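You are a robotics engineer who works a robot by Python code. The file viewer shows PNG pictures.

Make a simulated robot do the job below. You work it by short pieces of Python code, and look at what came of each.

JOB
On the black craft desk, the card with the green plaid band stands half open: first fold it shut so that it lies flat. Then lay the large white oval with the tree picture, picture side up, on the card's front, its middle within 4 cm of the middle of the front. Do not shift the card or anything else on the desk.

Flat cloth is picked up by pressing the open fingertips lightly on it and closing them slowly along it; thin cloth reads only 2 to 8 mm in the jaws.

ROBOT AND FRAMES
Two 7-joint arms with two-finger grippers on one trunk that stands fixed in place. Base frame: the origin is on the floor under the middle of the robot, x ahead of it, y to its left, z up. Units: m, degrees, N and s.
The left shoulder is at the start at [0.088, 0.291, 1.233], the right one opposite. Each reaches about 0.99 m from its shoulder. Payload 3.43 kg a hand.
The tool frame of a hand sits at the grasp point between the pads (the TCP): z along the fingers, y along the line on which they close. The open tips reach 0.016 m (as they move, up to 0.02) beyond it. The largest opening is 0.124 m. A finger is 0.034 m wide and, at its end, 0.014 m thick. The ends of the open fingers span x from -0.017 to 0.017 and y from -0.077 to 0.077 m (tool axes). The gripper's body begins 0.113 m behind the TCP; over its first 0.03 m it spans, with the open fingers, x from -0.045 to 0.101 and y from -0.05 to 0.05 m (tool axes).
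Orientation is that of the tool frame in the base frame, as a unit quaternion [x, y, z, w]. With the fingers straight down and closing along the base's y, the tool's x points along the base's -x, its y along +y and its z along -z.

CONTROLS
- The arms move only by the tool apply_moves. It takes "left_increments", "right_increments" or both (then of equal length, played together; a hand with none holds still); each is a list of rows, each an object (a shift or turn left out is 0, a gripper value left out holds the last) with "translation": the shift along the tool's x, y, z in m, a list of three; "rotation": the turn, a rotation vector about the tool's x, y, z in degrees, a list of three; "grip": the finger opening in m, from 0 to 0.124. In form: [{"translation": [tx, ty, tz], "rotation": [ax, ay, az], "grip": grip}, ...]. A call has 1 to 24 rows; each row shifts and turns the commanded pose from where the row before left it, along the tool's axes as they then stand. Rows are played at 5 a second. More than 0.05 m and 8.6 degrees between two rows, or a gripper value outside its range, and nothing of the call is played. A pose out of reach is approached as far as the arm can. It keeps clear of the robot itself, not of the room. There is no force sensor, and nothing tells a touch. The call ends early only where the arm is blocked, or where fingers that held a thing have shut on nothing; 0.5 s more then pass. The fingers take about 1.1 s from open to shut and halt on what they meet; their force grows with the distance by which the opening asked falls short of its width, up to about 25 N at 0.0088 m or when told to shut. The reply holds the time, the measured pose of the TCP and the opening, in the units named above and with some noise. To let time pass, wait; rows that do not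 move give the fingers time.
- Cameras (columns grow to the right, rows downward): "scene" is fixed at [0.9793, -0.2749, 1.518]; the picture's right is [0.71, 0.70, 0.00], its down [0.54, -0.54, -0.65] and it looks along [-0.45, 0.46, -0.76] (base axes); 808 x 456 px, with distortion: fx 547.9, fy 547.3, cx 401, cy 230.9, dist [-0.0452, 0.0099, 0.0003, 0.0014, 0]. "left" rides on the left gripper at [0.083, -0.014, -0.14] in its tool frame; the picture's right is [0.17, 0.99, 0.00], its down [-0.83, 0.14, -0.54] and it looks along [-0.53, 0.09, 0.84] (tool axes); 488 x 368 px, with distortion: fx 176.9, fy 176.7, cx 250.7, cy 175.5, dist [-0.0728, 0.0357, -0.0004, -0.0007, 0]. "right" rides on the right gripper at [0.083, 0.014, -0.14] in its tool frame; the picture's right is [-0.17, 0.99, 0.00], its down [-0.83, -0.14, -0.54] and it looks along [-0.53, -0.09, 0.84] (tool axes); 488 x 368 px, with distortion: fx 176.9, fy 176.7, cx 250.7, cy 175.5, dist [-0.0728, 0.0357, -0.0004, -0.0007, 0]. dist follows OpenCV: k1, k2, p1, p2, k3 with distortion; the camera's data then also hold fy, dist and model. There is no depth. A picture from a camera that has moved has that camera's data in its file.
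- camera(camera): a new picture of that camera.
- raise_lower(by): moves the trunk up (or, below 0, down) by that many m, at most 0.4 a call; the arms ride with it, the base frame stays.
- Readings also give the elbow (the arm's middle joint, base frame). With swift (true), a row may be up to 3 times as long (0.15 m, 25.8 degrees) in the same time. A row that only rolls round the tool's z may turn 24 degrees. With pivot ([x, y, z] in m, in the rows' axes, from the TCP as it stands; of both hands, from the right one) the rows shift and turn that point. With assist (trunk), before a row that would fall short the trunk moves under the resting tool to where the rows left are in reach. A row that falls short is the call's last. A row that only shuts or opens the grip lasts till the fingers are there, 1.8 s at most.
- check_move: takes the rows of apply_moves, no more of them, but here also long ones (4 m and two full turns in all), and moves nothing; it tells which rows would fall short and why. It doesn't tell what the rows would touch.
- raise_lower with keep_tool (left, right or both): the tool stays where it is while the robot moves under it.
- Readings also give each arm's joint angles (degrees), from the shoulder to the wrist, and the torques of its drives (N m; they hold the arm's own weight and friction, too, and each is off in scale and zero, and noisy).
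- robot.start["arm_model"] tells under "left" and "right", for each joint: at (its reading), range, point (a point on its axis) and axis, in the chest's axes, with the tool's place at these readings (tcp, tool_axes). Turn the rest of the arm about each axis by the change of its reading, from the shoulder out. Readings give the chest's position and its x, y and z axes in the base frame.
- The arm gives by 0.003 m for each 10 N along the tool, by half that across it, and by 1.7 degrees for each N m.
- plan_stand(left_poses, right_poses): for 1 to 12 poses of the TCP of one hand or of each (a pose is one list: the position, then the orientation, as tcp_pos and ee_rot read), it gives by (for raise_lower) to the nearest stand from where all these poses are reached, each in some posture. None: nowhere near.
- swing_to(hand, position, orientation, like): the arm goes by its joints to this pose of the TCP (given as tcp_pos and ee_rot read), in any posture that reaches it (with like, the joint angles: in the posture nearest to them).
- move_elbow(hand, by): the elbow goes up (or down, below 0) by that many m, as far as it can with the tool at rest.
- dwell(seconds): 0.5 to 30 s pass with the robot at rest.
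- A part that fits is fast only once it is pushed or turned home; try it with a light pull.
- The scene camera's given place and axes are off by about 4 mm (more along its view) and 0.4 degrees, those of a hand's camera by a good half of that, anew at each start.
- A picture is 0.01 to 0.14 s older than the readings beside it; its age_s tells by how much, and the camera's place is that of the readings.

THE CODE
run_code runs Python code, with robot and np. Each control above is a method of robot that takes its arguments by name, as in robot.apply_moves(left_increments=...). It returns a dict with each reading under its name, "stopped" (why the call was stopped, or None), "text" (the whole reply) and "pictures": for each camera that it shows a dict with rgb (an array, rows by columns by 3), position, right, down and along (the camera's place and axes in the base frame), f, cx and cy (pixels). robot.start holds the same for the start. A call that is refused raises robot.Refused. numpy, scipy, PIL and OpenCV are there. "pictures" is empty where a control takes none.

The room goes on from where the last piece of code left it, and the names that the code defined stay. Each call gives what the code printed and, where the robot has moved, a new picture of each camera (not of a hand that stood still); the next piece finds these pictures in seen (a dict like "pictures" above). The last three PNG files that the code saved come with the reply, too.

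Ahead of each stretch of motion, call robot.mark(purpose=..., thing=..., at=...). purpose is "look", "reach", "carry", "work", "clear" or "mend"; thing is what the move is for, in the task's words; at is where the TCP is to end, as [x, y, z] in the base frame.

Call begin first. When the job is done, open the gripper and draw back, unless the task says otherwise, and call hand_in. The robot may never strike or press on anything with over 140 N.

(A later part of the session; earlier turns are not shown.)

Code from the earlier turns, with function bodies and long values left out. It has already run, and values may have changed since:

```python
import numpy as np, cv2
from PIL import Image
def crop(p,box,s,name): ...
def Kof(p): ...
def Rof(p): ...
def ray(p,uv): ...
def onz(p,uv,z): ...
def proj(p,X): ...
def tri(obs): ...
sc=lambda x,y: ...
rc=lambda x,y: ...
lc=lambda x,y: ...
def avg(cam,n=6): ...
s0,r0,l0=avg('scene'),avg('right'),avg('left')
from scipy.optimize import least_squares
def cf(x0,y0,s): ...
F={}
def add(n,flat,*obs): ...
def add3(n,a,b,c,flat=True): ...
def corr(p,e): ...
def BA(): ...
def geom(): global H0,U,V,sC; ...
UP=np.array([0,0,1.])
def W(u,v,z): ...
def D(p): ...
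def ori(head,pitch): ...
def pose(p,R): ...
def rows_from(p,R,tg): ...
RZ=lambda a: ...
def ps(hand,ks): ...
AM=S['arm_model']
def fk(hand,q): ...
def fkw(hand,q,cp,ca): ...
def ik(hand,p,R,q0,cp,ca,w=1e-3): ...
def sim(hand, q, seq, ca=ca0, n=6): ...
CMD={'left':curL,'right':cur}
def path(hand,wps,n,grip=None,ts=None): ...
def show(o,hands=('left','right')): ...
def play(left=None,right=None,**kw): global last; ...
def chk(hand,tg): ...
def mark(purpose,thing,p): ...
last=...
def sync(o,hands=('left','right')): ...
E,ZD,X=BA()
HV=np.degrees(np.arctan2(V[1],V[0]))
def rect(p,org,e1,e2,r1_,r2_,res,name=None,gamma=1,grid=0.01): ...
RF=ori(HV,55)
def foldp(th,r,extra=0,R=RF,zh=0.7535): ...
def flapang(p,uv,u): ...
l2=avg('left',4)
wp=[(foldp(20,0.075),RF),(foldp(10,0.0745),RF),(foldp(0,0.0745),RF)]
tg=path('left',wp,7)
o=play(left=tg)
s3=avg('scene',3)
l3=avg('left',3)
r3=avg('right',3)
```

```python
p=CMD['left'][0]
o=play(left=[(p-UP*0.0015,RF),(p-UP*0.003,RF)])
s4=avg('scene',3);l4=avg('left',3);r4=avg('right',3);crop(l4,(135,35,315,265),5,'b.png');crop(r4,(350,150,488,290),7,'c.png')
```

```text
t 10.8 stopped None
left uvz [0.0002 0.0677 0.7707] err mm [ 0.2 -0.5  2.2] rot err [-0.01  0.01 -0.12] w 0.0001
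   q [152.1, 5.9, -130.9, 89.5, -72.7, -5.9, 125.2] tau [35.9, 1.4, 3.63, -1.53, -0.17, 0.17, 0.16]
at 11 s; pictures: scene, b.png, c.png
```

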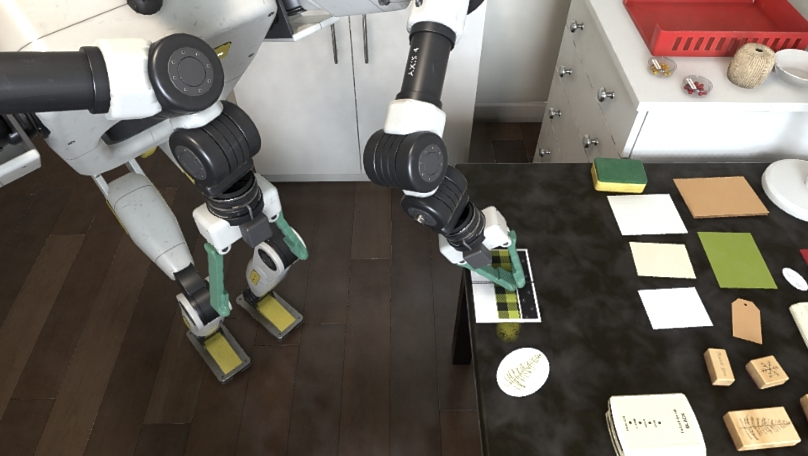

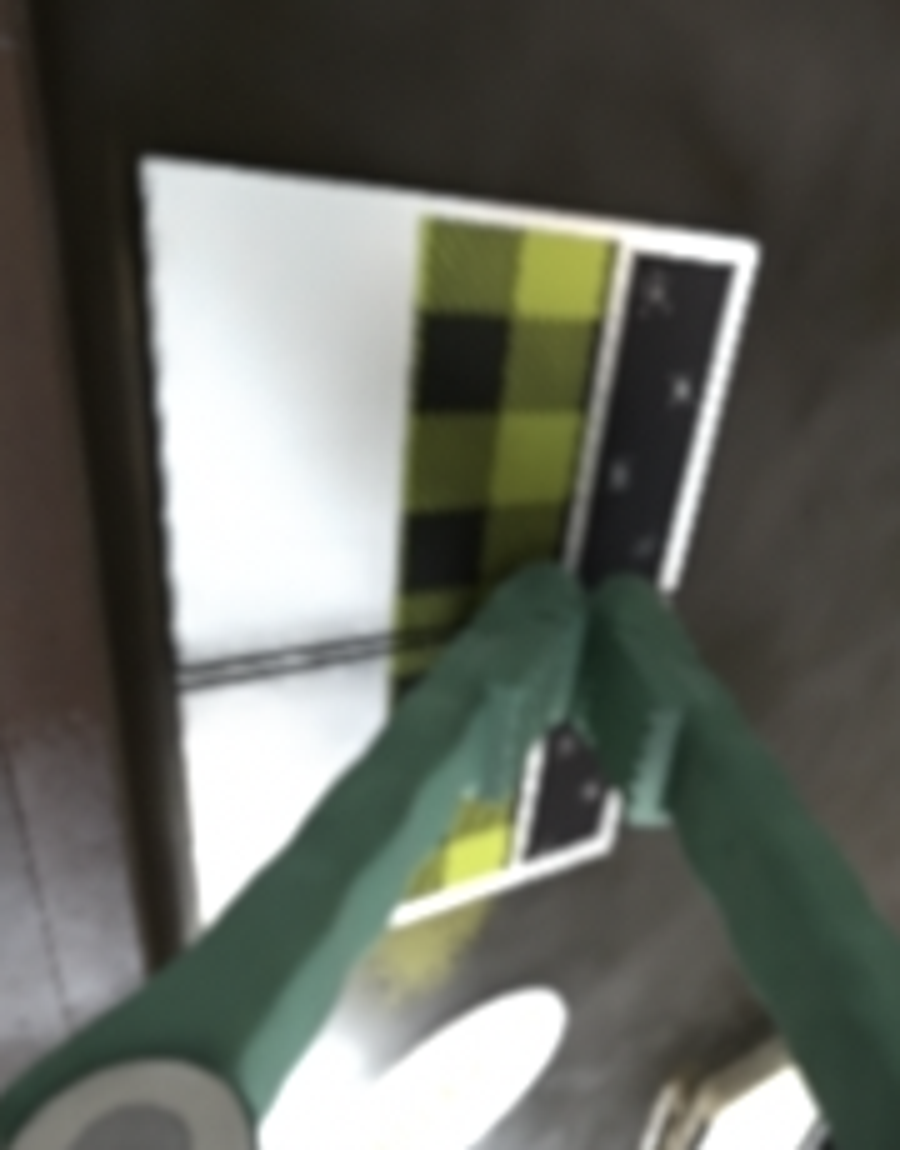

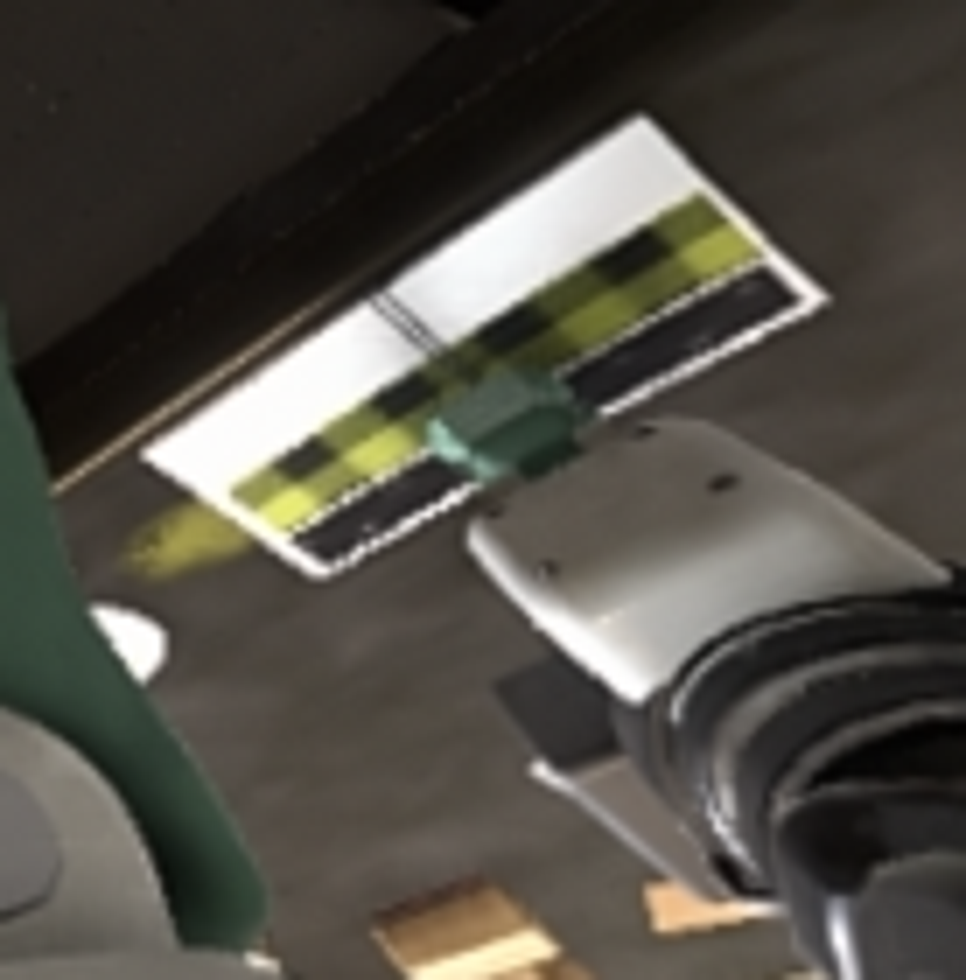

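```python
cp1=np.array(last['chest position']);ca1=last['chest axes']
rk=[(W(0.16,-0.09,0.752),ori(HV,0)),(W(0.16,-0.025,0.752),ori(HV,0)),(W(0.08,-0.03,0.79),ori(HV,0)),(W(0,-0.01,0.753),ori(HV,0))]
print(ps('right',rk))
rng=np.random.default_rng(0)
def sols(hand,p,R,cp,ca,N=25):
    lo,hi=np.array(AM[hand]['range']).T;out=[]
    for i in range(N):
        q,e=ik(hand,p,R,rng.uniform(lo,hi),cp,ca)
        if e<1e-3: out.append((np.min(np.minimum(q-lo,hi-q)),q))
    return sorted(out,key=lambda a:-a[0])
for roll in (0,180):
    print('roll',roll)
    for m,q in sols('right',rk[1][0],rk[1][1]*RZ(roll),cp1,ca1)[:10]: print(round(m),np.round(q),fkw('right',q,cp1,ca1)[2][3])
for h0,pitch in ((45,55),(35,55),(25,55),(45,50),(35,50),(25,50),(25,45)):
    print(h0,pitch,end=' ')
    chk('left',[(CMD['left'][0]+UP*.03,RF),(W(0.16,0.068,0.79),ori(h0,pitch)),(W(0.16,0.068,0.766),ori(h0,pitch)),(W(0.16,0.01,0.766),ori(h0-42,pitch))])
```

```text
0.0
roll 0
39 [ 80.  18. -65.  83.   8.  -5. 133.] [ 0.3739 -0.3851  0.7813]
30 [ 87.  21. -78.  82.  17.  -6. 142.] [ 0.4006 -0.3982  0.8134]
19 [ 98.  21. -97.  81.  29. -10. 153.] [ 0.4344 -0.4009  0.8596]
0 [ 60. -23.  12.  78. -48. -22.  76.] [ 0.2723 -0.1469  0.7333]
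0 [ 60. -23.  12.  78. -48. -22.  76.] [ 0.2724 -0.1469  0.7333]
0 [ 60. -23.  12.  78. -48. -22.  76.] [ 0.2724 -0.1469  0.7333]
0 [ 60. -23.  12.  78. -48. -22.  76.] [ 0.2724 -0.1469  0.7333]
roll 180
44 [ 93.  21. -88.  82.  23.  -8. -32.] [ 0.4184 -0.4017  0.8369]
44 [ 91.  21. -84.  82.  21.  -7. -34.] [ 0.4123 -0.401   0.8285]
42 [ 81.  19. -67.  82.  10.  -5. -45.] [ 0.3792 -0.3885  0.7873]
34 [ 107.   19. -113.   80.   38.  -14.  -17.] [ 0.4609 -0.3897  0.9014]
31 [ 67.   8. -36.  82. -13.  -5. -67.] [ 0.3181 -0.3228  0.7274]
29 [ 66.   6. -33.  82. -15.  -6. -69.] [ 0.3133 -0.3145  0.7239]
16 [ 116.   14. -131.   78.   48.  -22.   -5.] [ 0.4861 -0.3603  0.9493]
7 [ 59. -16.   2.  79. -42. -17. -96.] [ 0.2739 -0.1853  0.7196]
0 [ 123.    7. -147.   77.   55.  -30.    5.] [ 0.5001 -0.323   0.9854]
45 55 left hand would fall short: row 2, 3, 4 (row 2: the arm would meet the robot's body; short by 0.068 m and 0.0 degrees; another posture of the arm reaches the last pose; with assist the robot looks for a place from which the rows are in reach)
35 55 left hand would fall short: row 2 (row 2: the arm would meet the robot's body; short by 0.047 m and 3.0 degrees; another posture of the arm reaches the last pose; with assist the robot looks for a place from which the rows are in reach)
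25 55 every row is in reach
45 50 left hand would fall short: row 2, 3, 4 (row 2: the arm would meet the robot's body; short by 0.076 m and 2.0 degrees; another posture of the arm reaches the last pose; with assist the robot looks for a place from which the rows are in reach)
35 50 left hand would fall short: row 2, 3 (row 2: the arm would meet the robot's body; short by 0.059 m and 4.0 degrees; another posture of the arm reaches the last pose; with assist the robot looks for a place from which the rows are in reach)
25 50 every row is in reach
25 45 every row is in reach
at 11 s; pictures: scene
```

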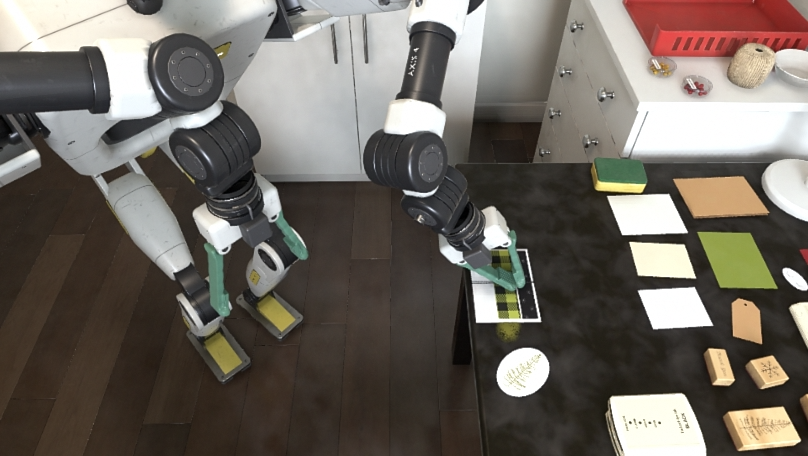

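```python
a3=cf(135,35,5);a2=cf(145,45,5)
F['hF'][1]+= [('left',l3,a3(142,153)),('left',l2,a2(113,89))]
F['bF'][1]+= [('left',l3,a3(759,240)),('left',l2,a2(629,165))]
F['hN'][1]+= [('left',l2,a2(161,818))]
Uold,Vold,Hold=U,V,H0
E,ZD,X=BA();geom();HV=np.degrees(np.arctan2(V[1],V[0]));print(U,V,H0,HV)
ims=[rect(corr(p,E[cn]),W(0,0,ZD-0.001),V,U,(-.04,.02),(-.1,.22),.0003,gamma=.55) for p,cn in ((l2,'left'),(l3,'left'),(l0,'left'),(s0,'scene'),(r3,'right'))]
Image.fromarray(np.hstack(ims)).save('a.png')
def oval(p,cn,ur,vr,z,thr=150):
    im=rect(corr(p,E[cn]),W(0,0,z),V,U,vr,ur,.0005,grid=0)
    m=(im.min(2)>thr).astype(np.uint8)
    cc=max(cv2.findContours(m,cv2.RETR_EXTERNAL,cv2.CHAIN_APPROX_NONE)[0],key=cv2.contourArea)[:,0]
    (x,y),(w,h),an=cv2.fitEllipse(cc.astype(np.float32))
    return dict(u=ur[0]+y*.0005,v=vr[0]+x*.0005,size=(w*.0005,h*.0005),ang_from_v=90-an)
OV=oval(s0,'scene',(.1,.22),(-.05,.13),ZD);print(OV)
```

```text
rms 0.8214189609981056 z 0.7517739567728015 +- 0.0011425707582975923
scene [-3.0005 -1.9125  0.5791] [ 0.2038 -0.0457  0.0014]
right [-0.192   1.8548  1.5154] [0.056  0.3356 0.2362]
left [-0.5011  1.3961 -1.0821] [0.0483 0.3094 0.1107]
[ 0.7069 -0.7073  0.    ] [0.7073 0.7069 0.    ] [0.6846 0.1878 0.    ] 44.98361686455726
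{'u': 0.16059400939941407, 'v': 0.06321877288818359, 'size': (0.06821102142333985, 0.09240764617919922), 'ang_from_v': 41.867557525634766}
at 11 s; pictures: a.png
```

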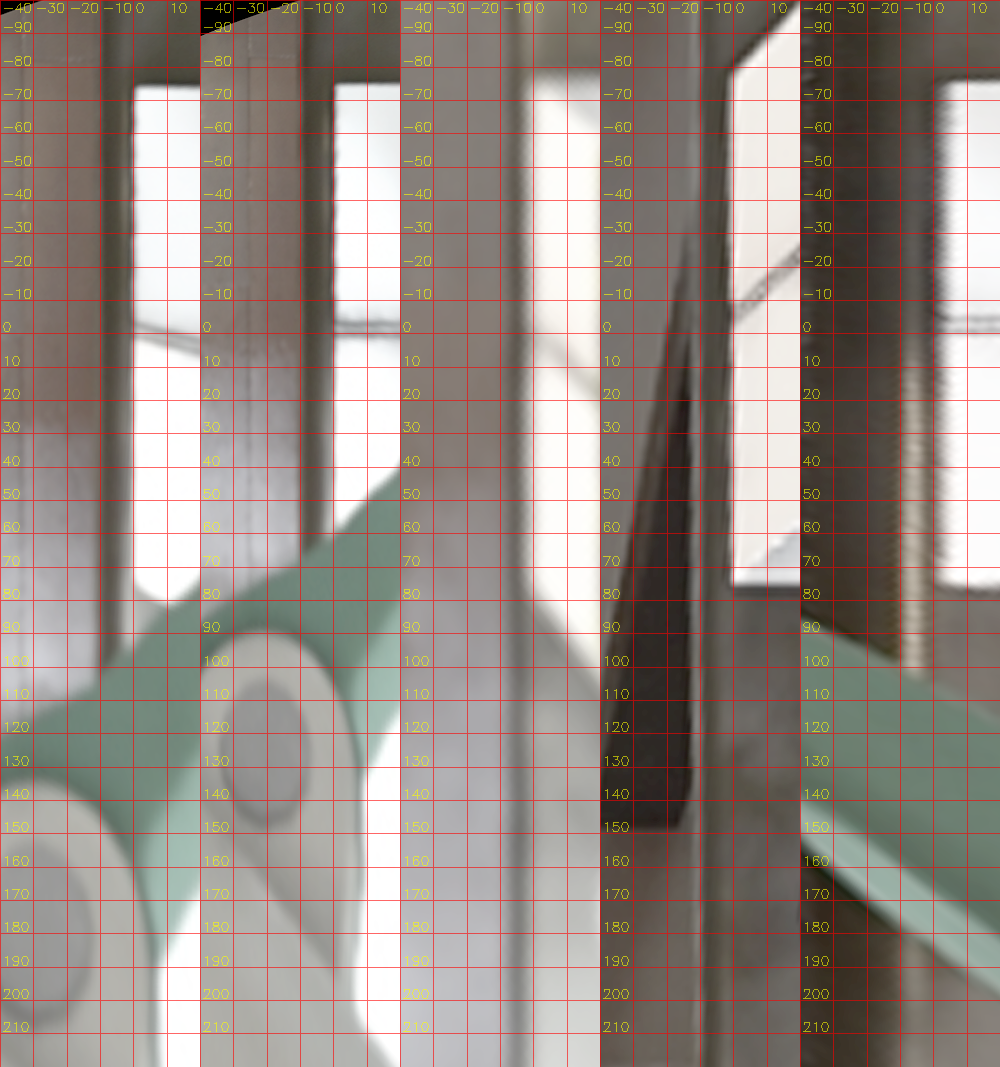

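```python
an=np.radians(OV['ang_from_v']);dl=V*np.cos(an)-U*np.sin(an)
C0=W(OV['u'],OV['v'],0)+0.010*dl
h0=18;RS0=ori(h0,55)
p=CMD['left'][0]
wp=[(p+UP*0.022,RF),(W(0.08,0.069,0.806),ori(31,55)),(C0+UP*0.792,RS0),(C0+UP*0.776,RS0)]
tg=path('left',wp,11,ts=np.array([0,.2,.52,.84,1]))
C1=W(0.16,0.017,0);RS1=ori(h0-OV['ang_from_v'],55)
if chk('left',tg+[(C0+UP*.768,RS0),(C1+UP*.768,RS1)]):
    mark('reach','large white oval with the tree picture',C0+UP*0.768)
    o=play(left=tg)
    s5=avg('scene',3);l5=avg('left',3);r5=avg('right',3)
    crop(s5,(440,190,600,410),5,'a.png');crop(l5,(135,0,355,265),4,'b.png');crop(r5,(350,150,488,290),7,'c.png')
```

```text
every row is in reach
t 13.4 stopped None
left uvz [0.1525 0.0681 0.7748] err mm [-1.4 -2.6 -1.2] rot err [ 0.07  0.07 -0.06] w 0.0001
   q [143.6, 1.3, -122.3, 65.8, -62.3, -9.4, 84.6] tau [44.95, 3.06, 4.81, -2.21, 0.2, -0.75, 0.12]
at 13 s; pictures: scene, left, a.png, b.png, c.png
```

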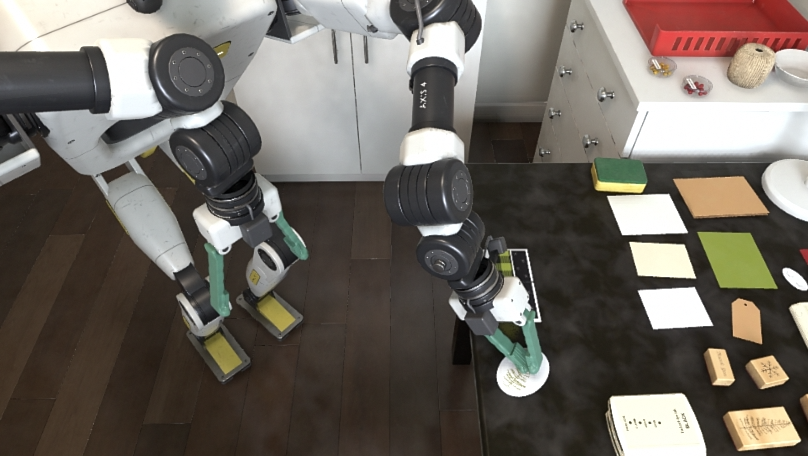

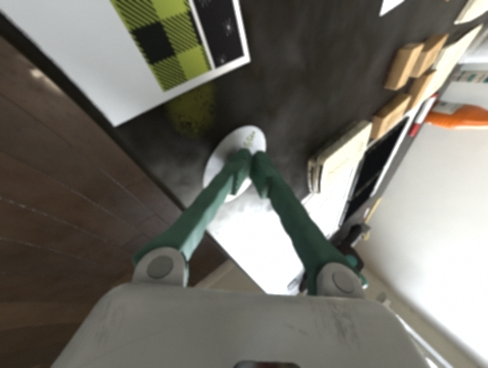

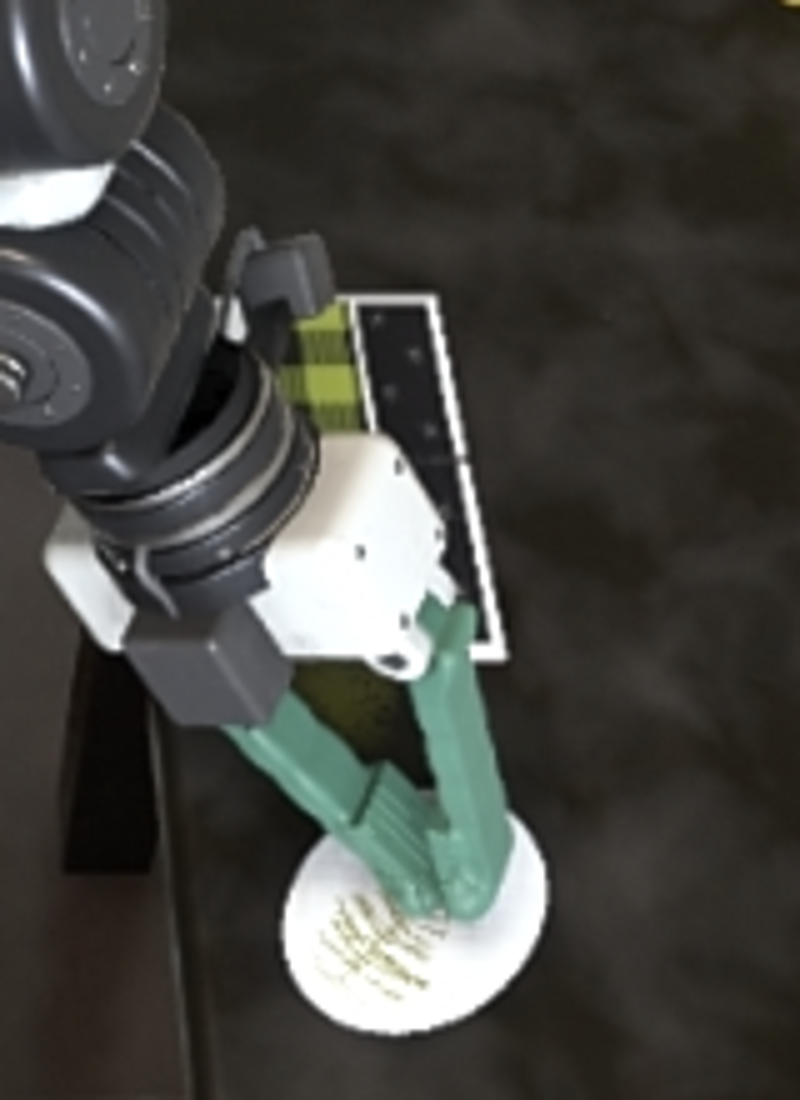

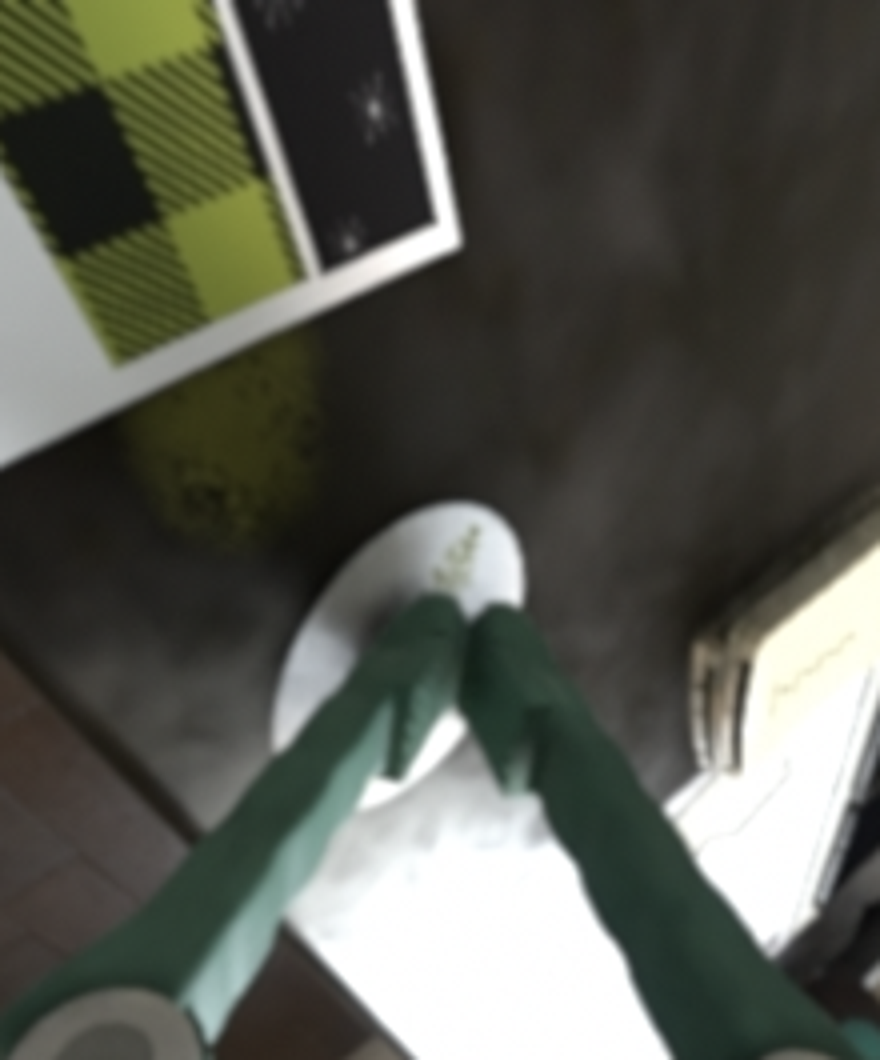

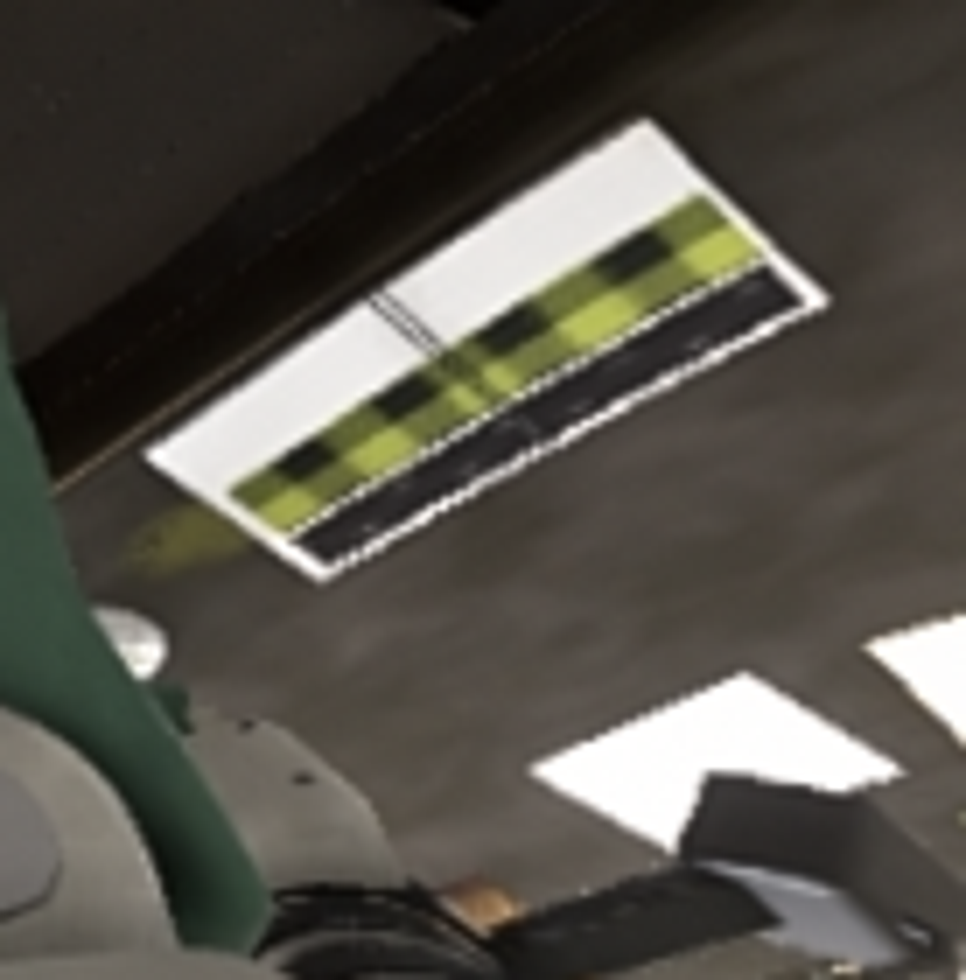

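```python
print(last['text'])
p=CMD['left'][0]
o=play(left=[(p-UP*0.004,RS0),(p-UP*0.007,RS0)]);print(o['text'])
```

```text
t: 13.4
left_tcp_pos: [0.8406, 0.128, 0.7748]
left_ee_rot: [0.56, 0.772, 0.243, 0.176]
left_width: 0.0001
left_joint angles: [143.6, 1.3, -122.3, 65.8, -62.3, -9.4, 84.6]
left_joint torques: [44.95, 3.06, 4.81, -2.21, 0.2, -0.75, 0.12]
left_elbow: [0.503, 0.2724, 1.1368]
right_tcp_pos: [0.5047, -0.0905, 0.8814]
right_ee_rot: [0.0, 1.0, 0.0, 0.0]
right_width: 0.1238
right_joint angles: [169.4, 13.8, -113.0, 115.7, -61.8, 29.1, -168.6]
right_joint torques: [21.39, 2.54, 7.46, -4.45, 0.0, 0.16, -0.01]
right_elbow: [0.425, -0.3529, 1.2952]
left joints allow a turn about the tool's z of: [40.0, -110.0]
trunk travel left (down, up): [-0.211, 0.38]
chest position: [0.1087, 0.0003, 1.0741]
chest axes: [[0.7678, -0.0001, -0.6407], [0.0, 1.0, -0.0001], [0.6407, 0.0001, 0.7678]]
t 14.1 stopped None
left uvz [0.1529 0.0692 0.7708] err mm [-1.  -1.5  1.8] rot err [-0.08 -0.08 -0.21] w 0.0001
   q [143.0, 1.3, -122.4, 65.4, -61.9, -9.8, 84.4] tau [41.08, 1.29, 4.14, -1.53, 0.16, -0.55, 0.04]
t: 14.1
left_tcp_pos: [0.8416, 0.1285, 0.7708]
left_ee_rot: [0.559, 0.772, 0.243, 0.178]
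left_width: 0.0001
left_joint angles: [143.0, 1.3, -122.4, 65.4, -61.9, -9.8, 84.4]
left_joint torques: [41.08, 1.29, 4.14, -1.53, 0.16, -0.55, 0.04]
left_elbow: [0.5025, 0.272, 1.1345]
right_tcp_pos: [0.5043, -0.0907, 0.8816]
right_ee_rot: [0.0, 1.0, 0.0, 0.001]
right_width: 0.1238
right_joint angles: [169.4, 13.8, -113.0, 115.7, -61.8, 29.1, -168.6]
right_joint torques: [20.97, 3.08, 7.31, -4.03, -0.03, 0.02, -0.04]
right_elbow: [0.425, -0.3529, 1.2952]
left joints allow a turn about the tool's z of: [40.0, -120.0]
trunk travel left (down, up): [-0.211, 0.38]
chest position: [0.1083, 0.0001, 1.0742]
chest axes: [[0.7681, 0.0, -0.6404], [0.0, 1.0, 0.0001], [0.6404, -0.0001, 0.7681]]
at 14 s; pictures: scene, left
```

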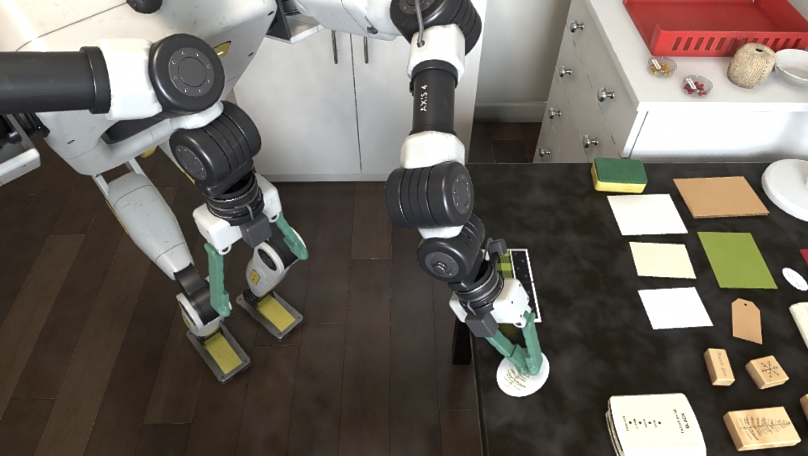

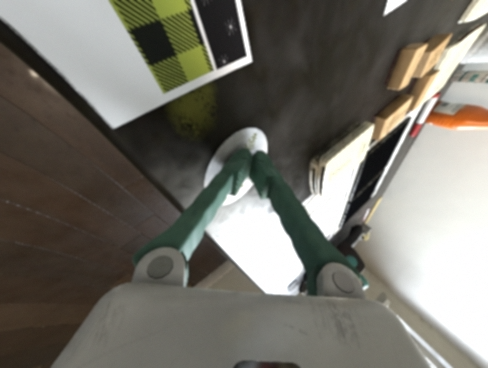

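```python
zc=CMD['left'][0][2]
f=0.7
tg=path('left',[(C0+(C1-C0)*f+UP*zc,ori(h0-f*OV['ang_from_v'],55))],9)
mark('work','slide the large white oval to the desk edge',C1+UP*zc)
o=play(left=tg)
s6=avg('scene',3);l6=avg('left',3);r6=avg('right',3)
def top(ps_,ur,vr,z,name='a.png',res=.0003):
    Image.fromarray(np.hstack([rect(corr(p,E[cn]),W(0,0,z),V,U,vr,ur,res,gamma=.8) for p,cn in ps_])).save(name)
top([(s6,'scene'),(l6,'left')],(.06,.23),(-.05,.11),ZD)
```

```text
t 16.2 stopped None
left uvz [0.158  0.0331 0.7687] err mm [-0.2 -0.  -0.3] rot err [-0.22  0.03 -0.06] w 0.0001
   q [145.4, 12.5, -121.3, 81.4, -46.3, -11.4, 59.0] tau [39.09, -0.29, 5.19, -0.51, 1.01, -0.02, 0.12]
at 17 s; pictures: scene, left, a.png
```

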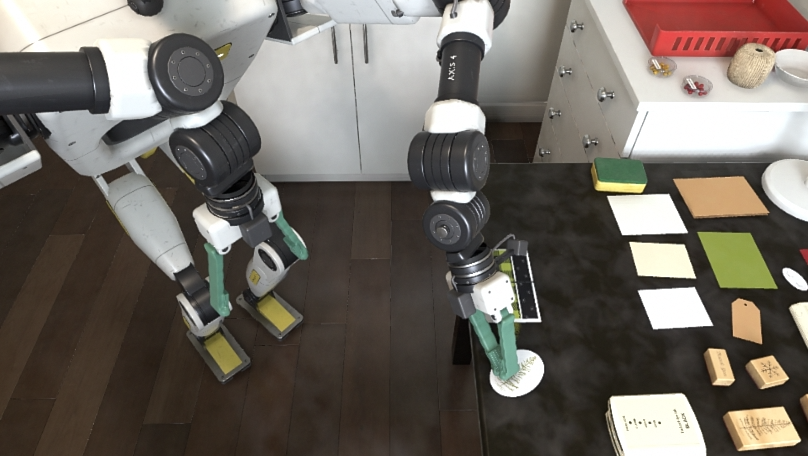

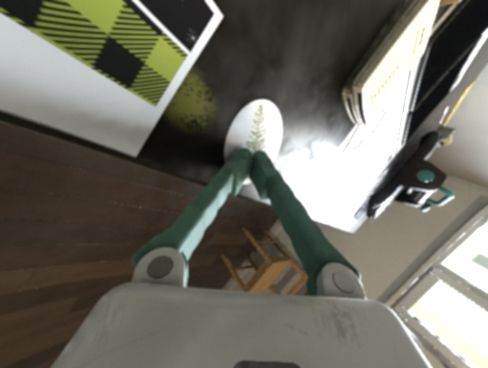

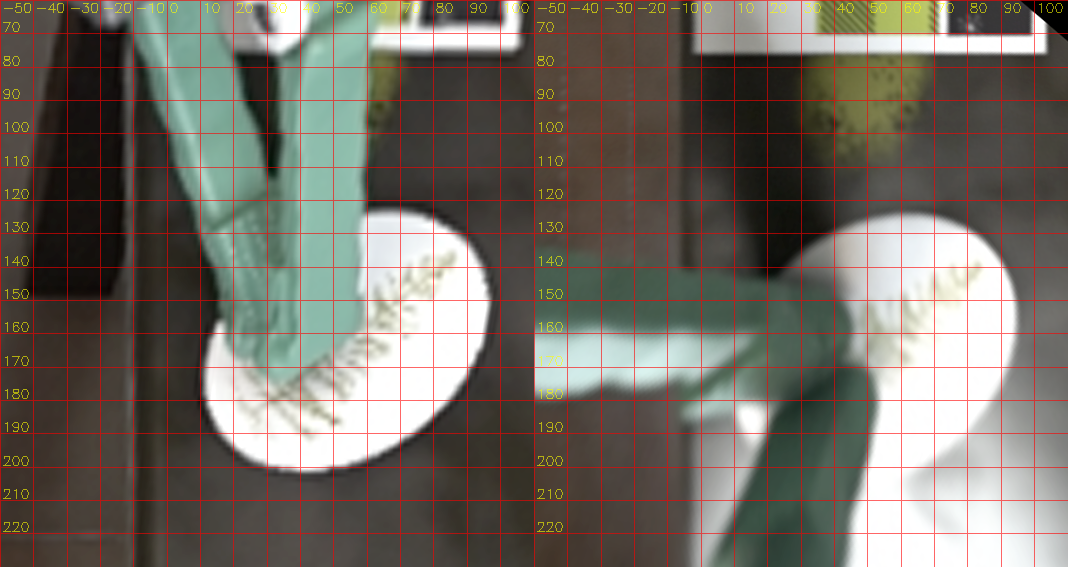

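```python
def cax(s): return [[np.sqrt(1-s*s),0,-s],[0,1,0],[s,0,np.sqrt(1-s*s)]]
free=[([154.1,42.5,-118.6,92.6,-83.6,23.1,135.3],[34.26,-6.91,6.41,-0.92,-0.04,0.12,0.1],.5222),
([137.5,-1.2,-131.0,85.3,-72.9,-7.4,130.3],[39.73,2.4,3.31,-1.45,-1.01,-0.51,0.09],.5227),
([163.8,4.3,-120.1,97.0,-83.9,4.5,129.4],[37.58,4.51,4.37,-3.0,-1.19,-0.6,0.15],.6425),
([156.1,5.7,-129.5,91.5,-74.5,-2.6,125.7],[39.64,2.95,4.43,-1.16,-1.05,-0.77,-0.02],.6418),
([152.2,5.9,-130.9,89.5,-72.7,-5.7,125.2],[41.23,2.7,3.97,-1.52,-0.91,-0.77,0.08],.6418),
([143.6,1.3,-122.3,65.8,-62.3,-9.4,84.6],[44.95,3.06,4.81,-2.21,0.2,-0.75,0.12],.6407)]
def greg(q,s):
    p,R,pts,axs=fkw('left',q,np.zeros(3),cax(s))
    ms=[(pts[2],2),(pts[3],3),(pts[4],4),(pts[5],5),(pts[5]+R[:,2]*.1,7),(pts[5]+R[:,2]*.1+R[:,0]*.08,7)]
    Y=np.zeros((7,len(ms)))
    for k,(m,n) in enumerate(ms):
        for j in range(n): Y[j,k]=axs[j]@np.cross(m-pts[j],UP*9.81)
    J=np.array([np.cross(axs[j],p-UP*.018-pts[j]) for j in range(7)])
    return np.hstack([Y,np.eye(7)]),J
sg=np.array([.6,.5,.2,.3,.1,.1,.06])
Ys=np.vstack([greg(q,s)[0]/sg[:,None] for q,t,s in free]+[np.hstack([np.zeros((7,6)),np.diag(1/(2*sg))])]);ts_=np.r_[np.concatenate([np.array(t)/sg for q,t,s in free]),np.zeros(7)]
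th=np.linalg.lstsq(Ys,ts_,rcond=None)[0];print(th,np.std(Ys@th-ts_))
def force(q,t,s=.6405):
    Y,J=greg(q,s);r=(Y@th-np.array(t))/sg;Jw=J/sg[:,None]
    f=np.linalg.lstsq(Jw,r,rcond=None)[0];B_=np.array([U,V,UP])
    return B_@f,np.sqrt(np.diag(B_@np.linalg.inv(Jw.T@Jw)@B_.T))
print(force([152.1,5.9,-130.9,89.5,-72.7,-5.9,125.2],[35.9,1.4,3.63,-1.53,-0.17,0.17,0.16]))
print(force([143.0,1.3,-122.4,65.4,-61.9,-9.8,84.4],[41.08,1.29,4.14,-1.53,0.16,-0.55,0.04]))
print(force(last['left_joint angles'],last['left_joint torques']))
print(last['text'])
crop(l6,(195,85,305,205),8,'b.png');crop(r6,(310,170,420,280),8,'c.png');crop(s6,(465,305,565,410),9,'a.png')
```

```text
[ 8.8741  4.2678  0.4111  0.213   1.6285 -0.017   4.624   2.1193 -0.8205  1.3695 -0.001   0.0816  0.0768] 1.426599526241782
(array([-0.4411,  0.3015,  6.6161]), array([0.3106, 0.4366, 0.641 ]))
(array([-0.4427, -0.2219,  3.3991]), array([0.4226, 0.4254, 0.6865]))
(array([-2.6354,  0.2806,  6.9553]), array([0.6148, 0.3669, 0.7374]))
t: 16.2
left_tcp_pos: [0.8197, 0.0994, 0.7687]
left_ee_rot: [0.737, 0.605, 0.192, 0.234]
left_width: 0.0001
left_joint angles: [145.4, 12.5, -121.3, 81.4, -46.3, -11.4, 59.0]
left_joint torques: [39.09, -0.29, 5.19, -0.51, 1.01, -0.02, 0.12]
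left_elbow: [0.4974, 0.3479, 1.1428]
right_tcp_pos: [0.5045, -0.0905, 0.8814]
right_ee_rot: [0.0, 1.0, 0.0, 0.001]
right_width: 0.1238
right_joint angles: [169.8, 13.9, -112.7, 115.7, -62.0, 29.5, -168.6]
right_joint torques: [20.73, 3.36, 7.31, -4.36, -0.08, 0.17, -0.02]
right_elbow: [0.425, -0.3571, 1.2924]
left joints allow a turn about the tool's z of: [240.0, -340.0]
trunk travel left (down, up): [-0.211, 0.38]
chest position: [0.1081, -0.0004, 1.0708]
chest axes: [[0.7661, -0.0002, -0.6427], [0.0, 1.0, -0.0003], [0.6427, 0.0002, 0.7661]]
at 17 s; pictures: b.png, c.png, a.png
```

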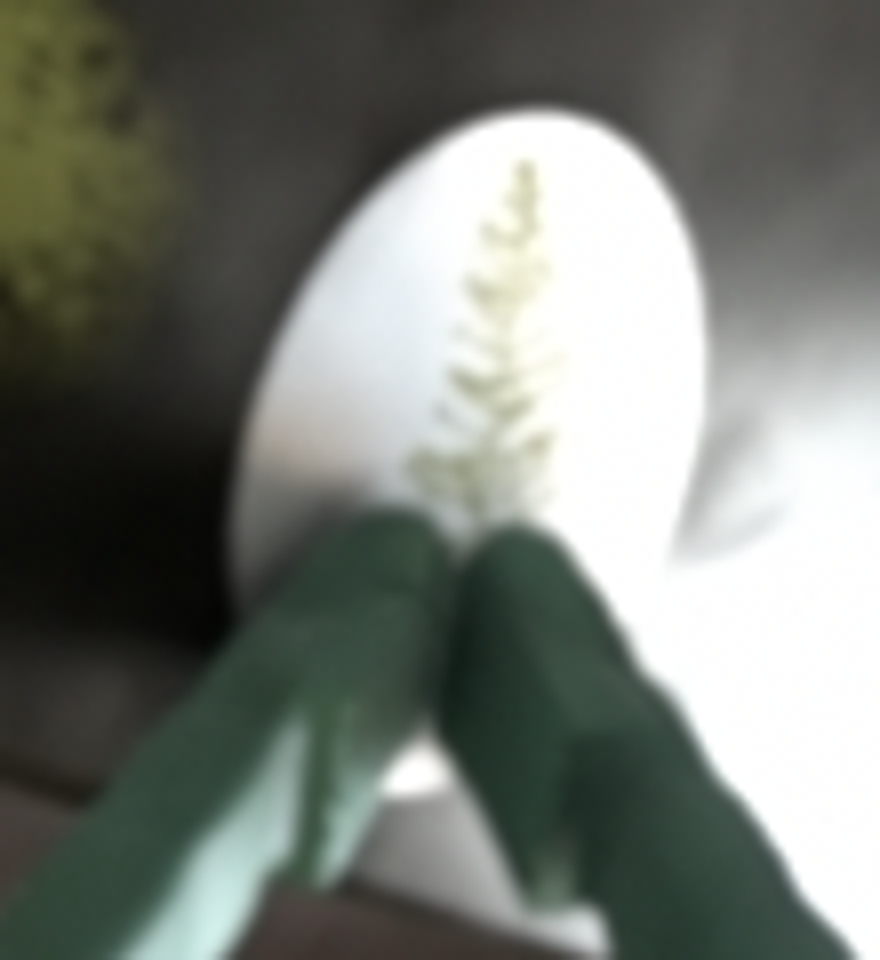

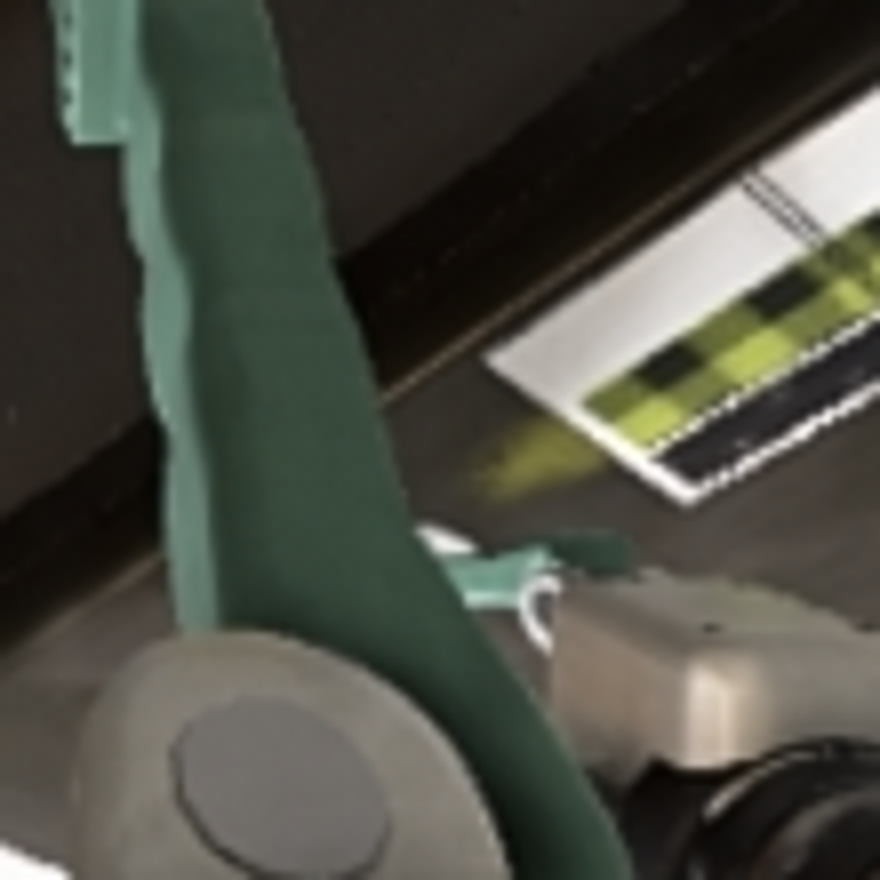

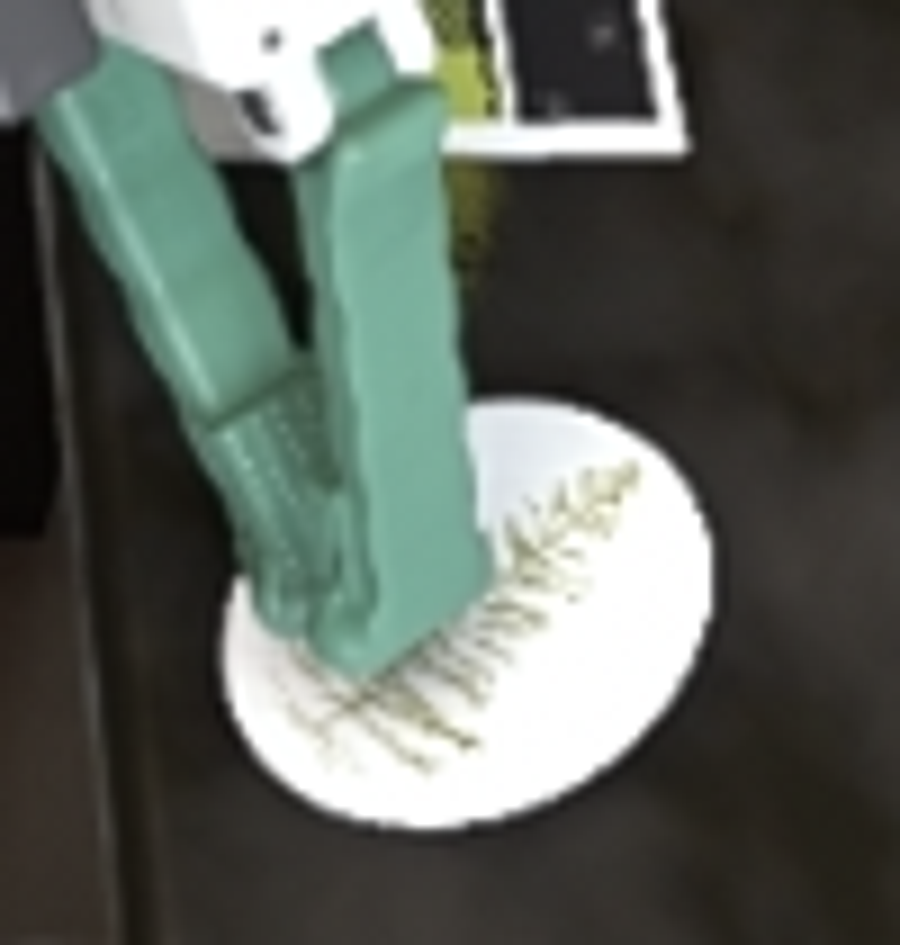

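```python
ims=[np.array(Image.fromarray(p['rgb'][135:200,215:285]).resize((490,455),Image.BICUBIC)) for p in (l2,l4,l5,l6)]
im=np.vstack([np.hstack(ims[:2]),np.hstack(ims[2:])]);im=(255*(im/255.)**.6).astype(np.uint8)
im[::35]=(255,0,0);im[:,::35]=(255,0,0)
Image.fromarray(im).save('a.png')
top([(l2,'left'),(l3,'left'),(l5,'left'),(l6,'left')][1:],(-.0,.23),(-.02,.12),ZD,'b.png')
def gray(p,ur,vr): return cv2.cvtColor(rect(corr(p,E['left']),W(0,0,ZD),V,U,vr,ur,.0005,grid=0),cv2.COLOR_RGB2GRAY).astype(np.float32)
g5=gray(l5,(.025,.082),(-.005,.112));g6=gray(l6,(.025,.082),(-.005,.112))
cc,wm=cv2.findTransformECC(g5,g6,np.eye(2,3,dtype=np.float32),cv2.MOTION_AFFINE,(3,200,1e-7),None,5);print(cc,wm,l5['position'],l6['position'])
```

```text
0.8115586074737925 [[ 0.9812 -0.0036 -1.0709]
 [ 0.0089  1.0053 -0.4045]] [0.7266 0.1789 0.883 ] [0.7451 0.1976 0.8762]
at 17 s; pictures: a.png, b.png
```

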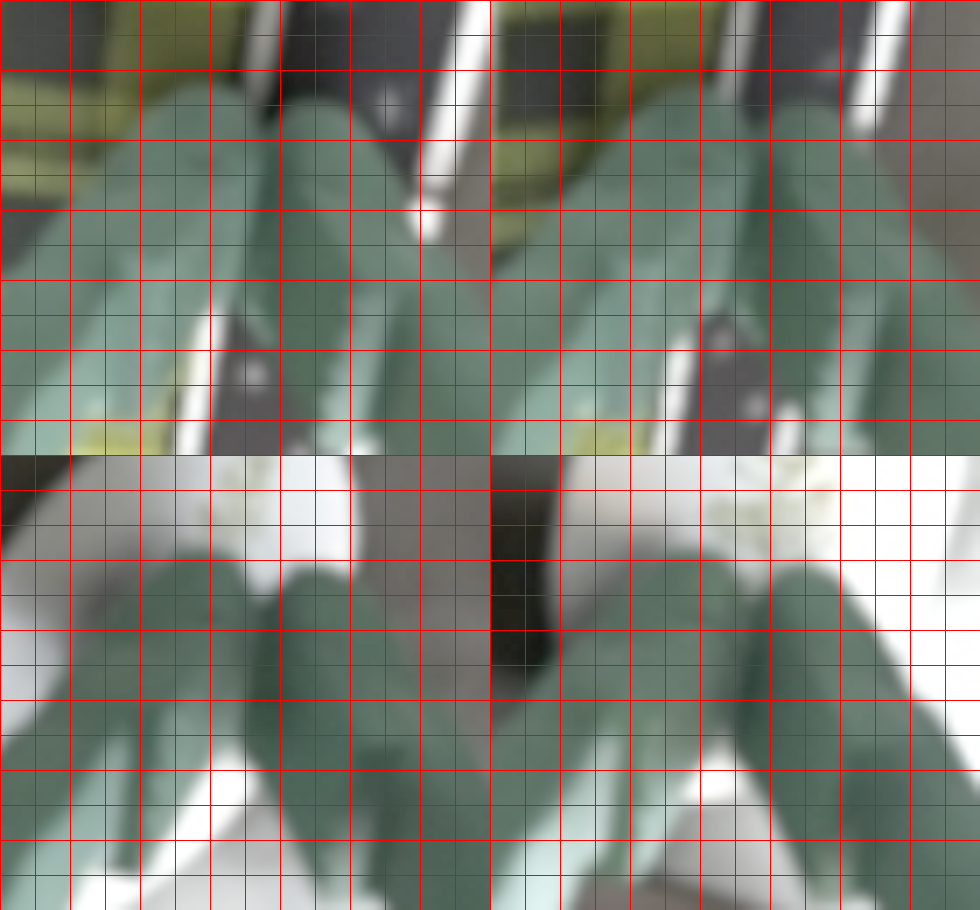

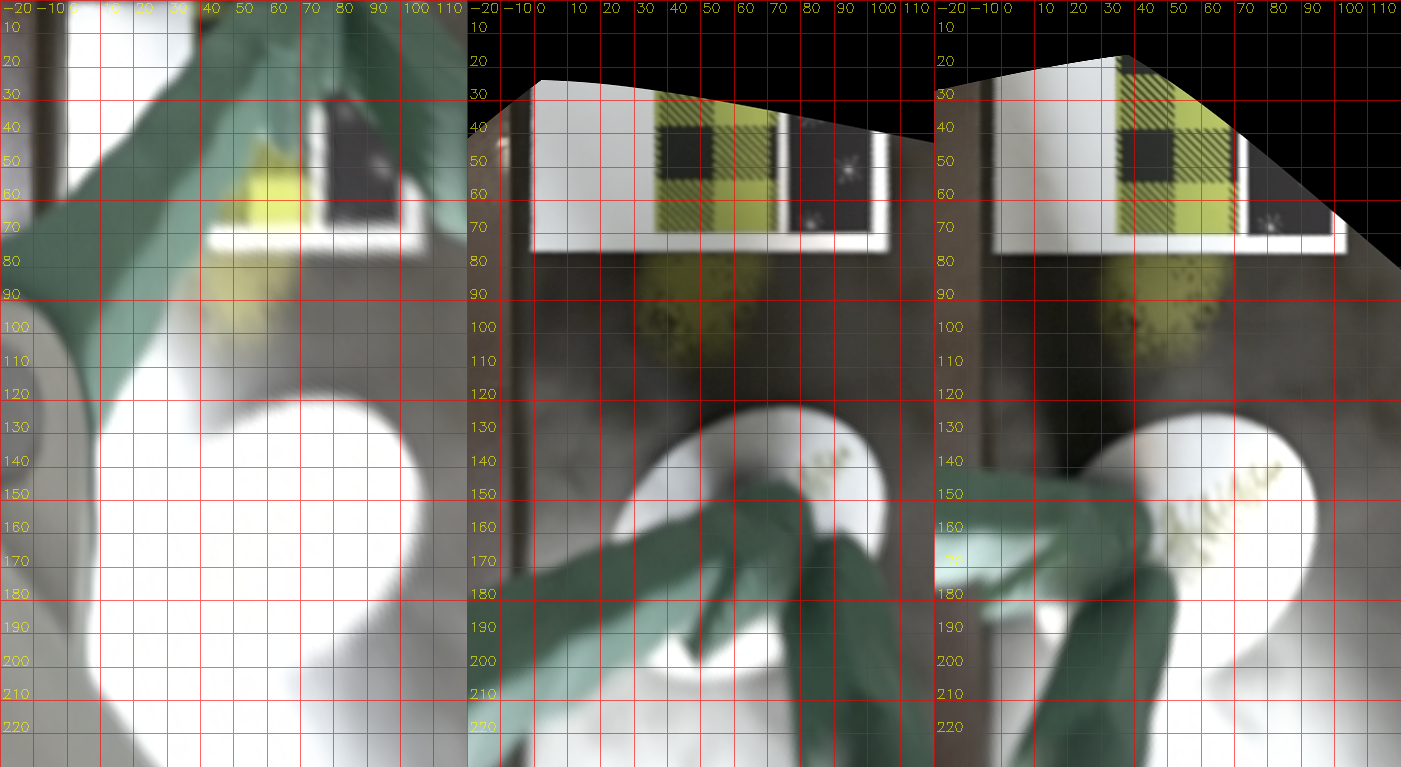

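```python
p,R=CMD['left'];RP=ori(5,55)
wp=[(p+UP*0.012,R),(W(0.167,0.066,0.789),ori(-3,55)),(W(0.176,0.100,0.781),RP),(W(0.176,0.100,0.7685),RP)]
tg=path('left',wp,10,ts=np.array([0,.22,.5,.78,1]))
if chk('left',tg+[(W(0.176,0.04,0.7685),RP)]):
    mark('mend','large white oval with the tree picture',tg[-1][0])
    o=play(left=tg);print(force(o['left_joint angles'],o['left_joint torques']),o['chest position'])
    s7=avg('scene',3);l7=avg('left',3)
    top([(s7,'scene'),(l7,'left')],(.06,.23),(-.05,.13),ZD)
```

```text
every row is in reach
t 22.2 stopped None
left uvz [0.1752 0.0975 0.7676] err mm [-0.8 -2.5 -0.9] rot err [-0.25 -0.1   0.12] w 0.0001
   q [141.9, 5.6, -121.8, 62.5, -52.4, -7.6, 65.6] tau [42.82, 0.48, 3.74, -2.47, 0.74, -0.56, 0.04]
(array([-1.9816, -1.8608,  4.936 ]), array([0.5147, 0.4287, 0.7211])) [0.1079, -0.0007, 1.0711]
at 22 s; pictures: scene, left, a.png
```

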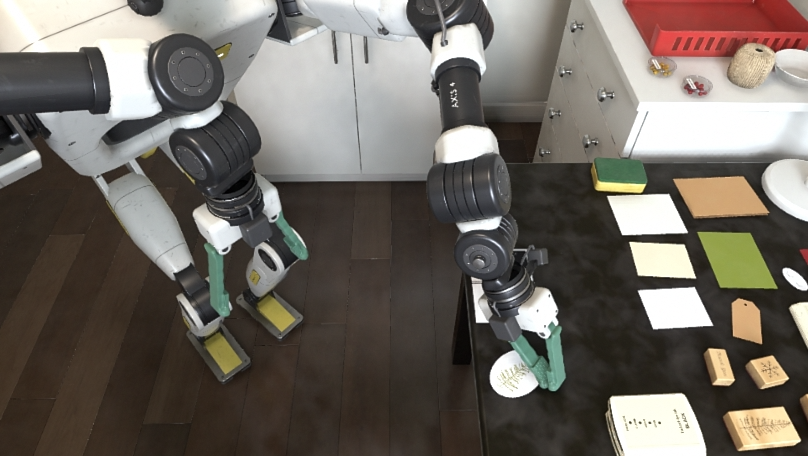

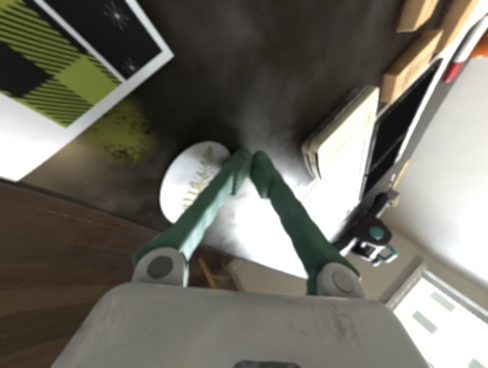

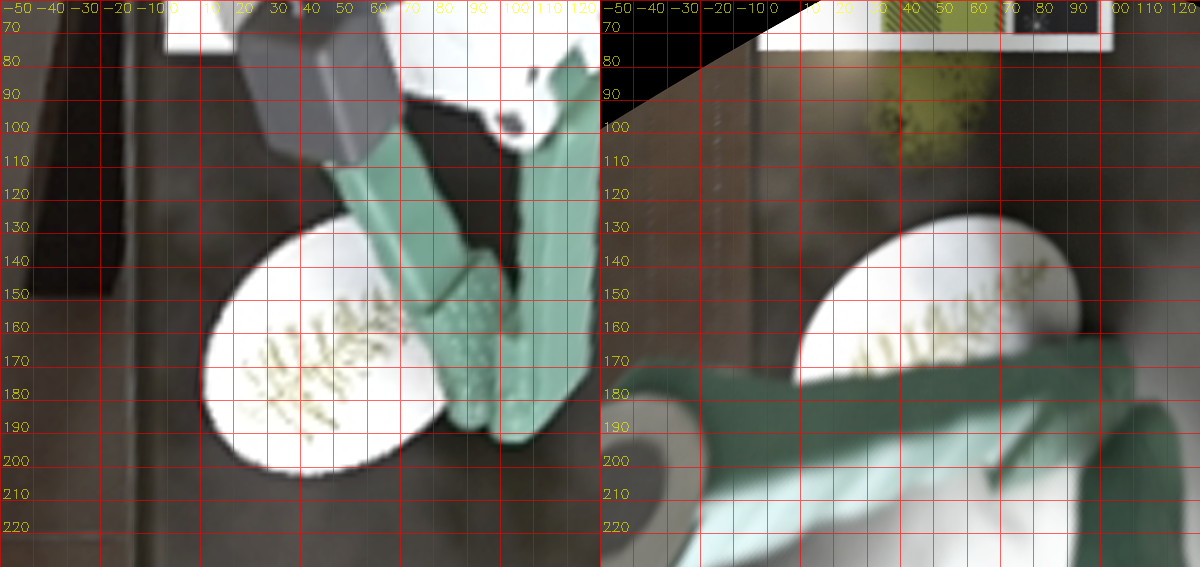

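```python
tg=path('left',[(W(0.176,0.064,0.7687),RP)],7)
mark('work','slide the large white oval to the desk edge',W(0.176,0.042,0.7687))
o=play(left=tg);print(force(o['left_joint angles'],o['left_joint torques']),o['chest position'])
s8=avg('scene',3);l8=avg('left',3)
top([(s8,'scene'),(l8,'left')],(.06,.23),(-.05,.13),ZD)
```

```text
t 24.0 stopped None
left uvz [0.1747 0.0629 0.7684] err mm [-1.3 -1.1 -0.3] rot err [-0.44  0.08  0.09] w 0.0001
   q [142.4, 4.8, -120.0, 67.6, -55.2, -11.0, 70.0] tau [40.22, -1.31, 5.62, -0.85, 0.81, 0.47, 0.03]
(array([-0.584 ,  2.944 ,  4.3888]), array([0.5087, 0.4104, 0.7031])) [0.1081, -0.0006, 1.0711]
at 24 s; pictures: scene, left, a.png
```

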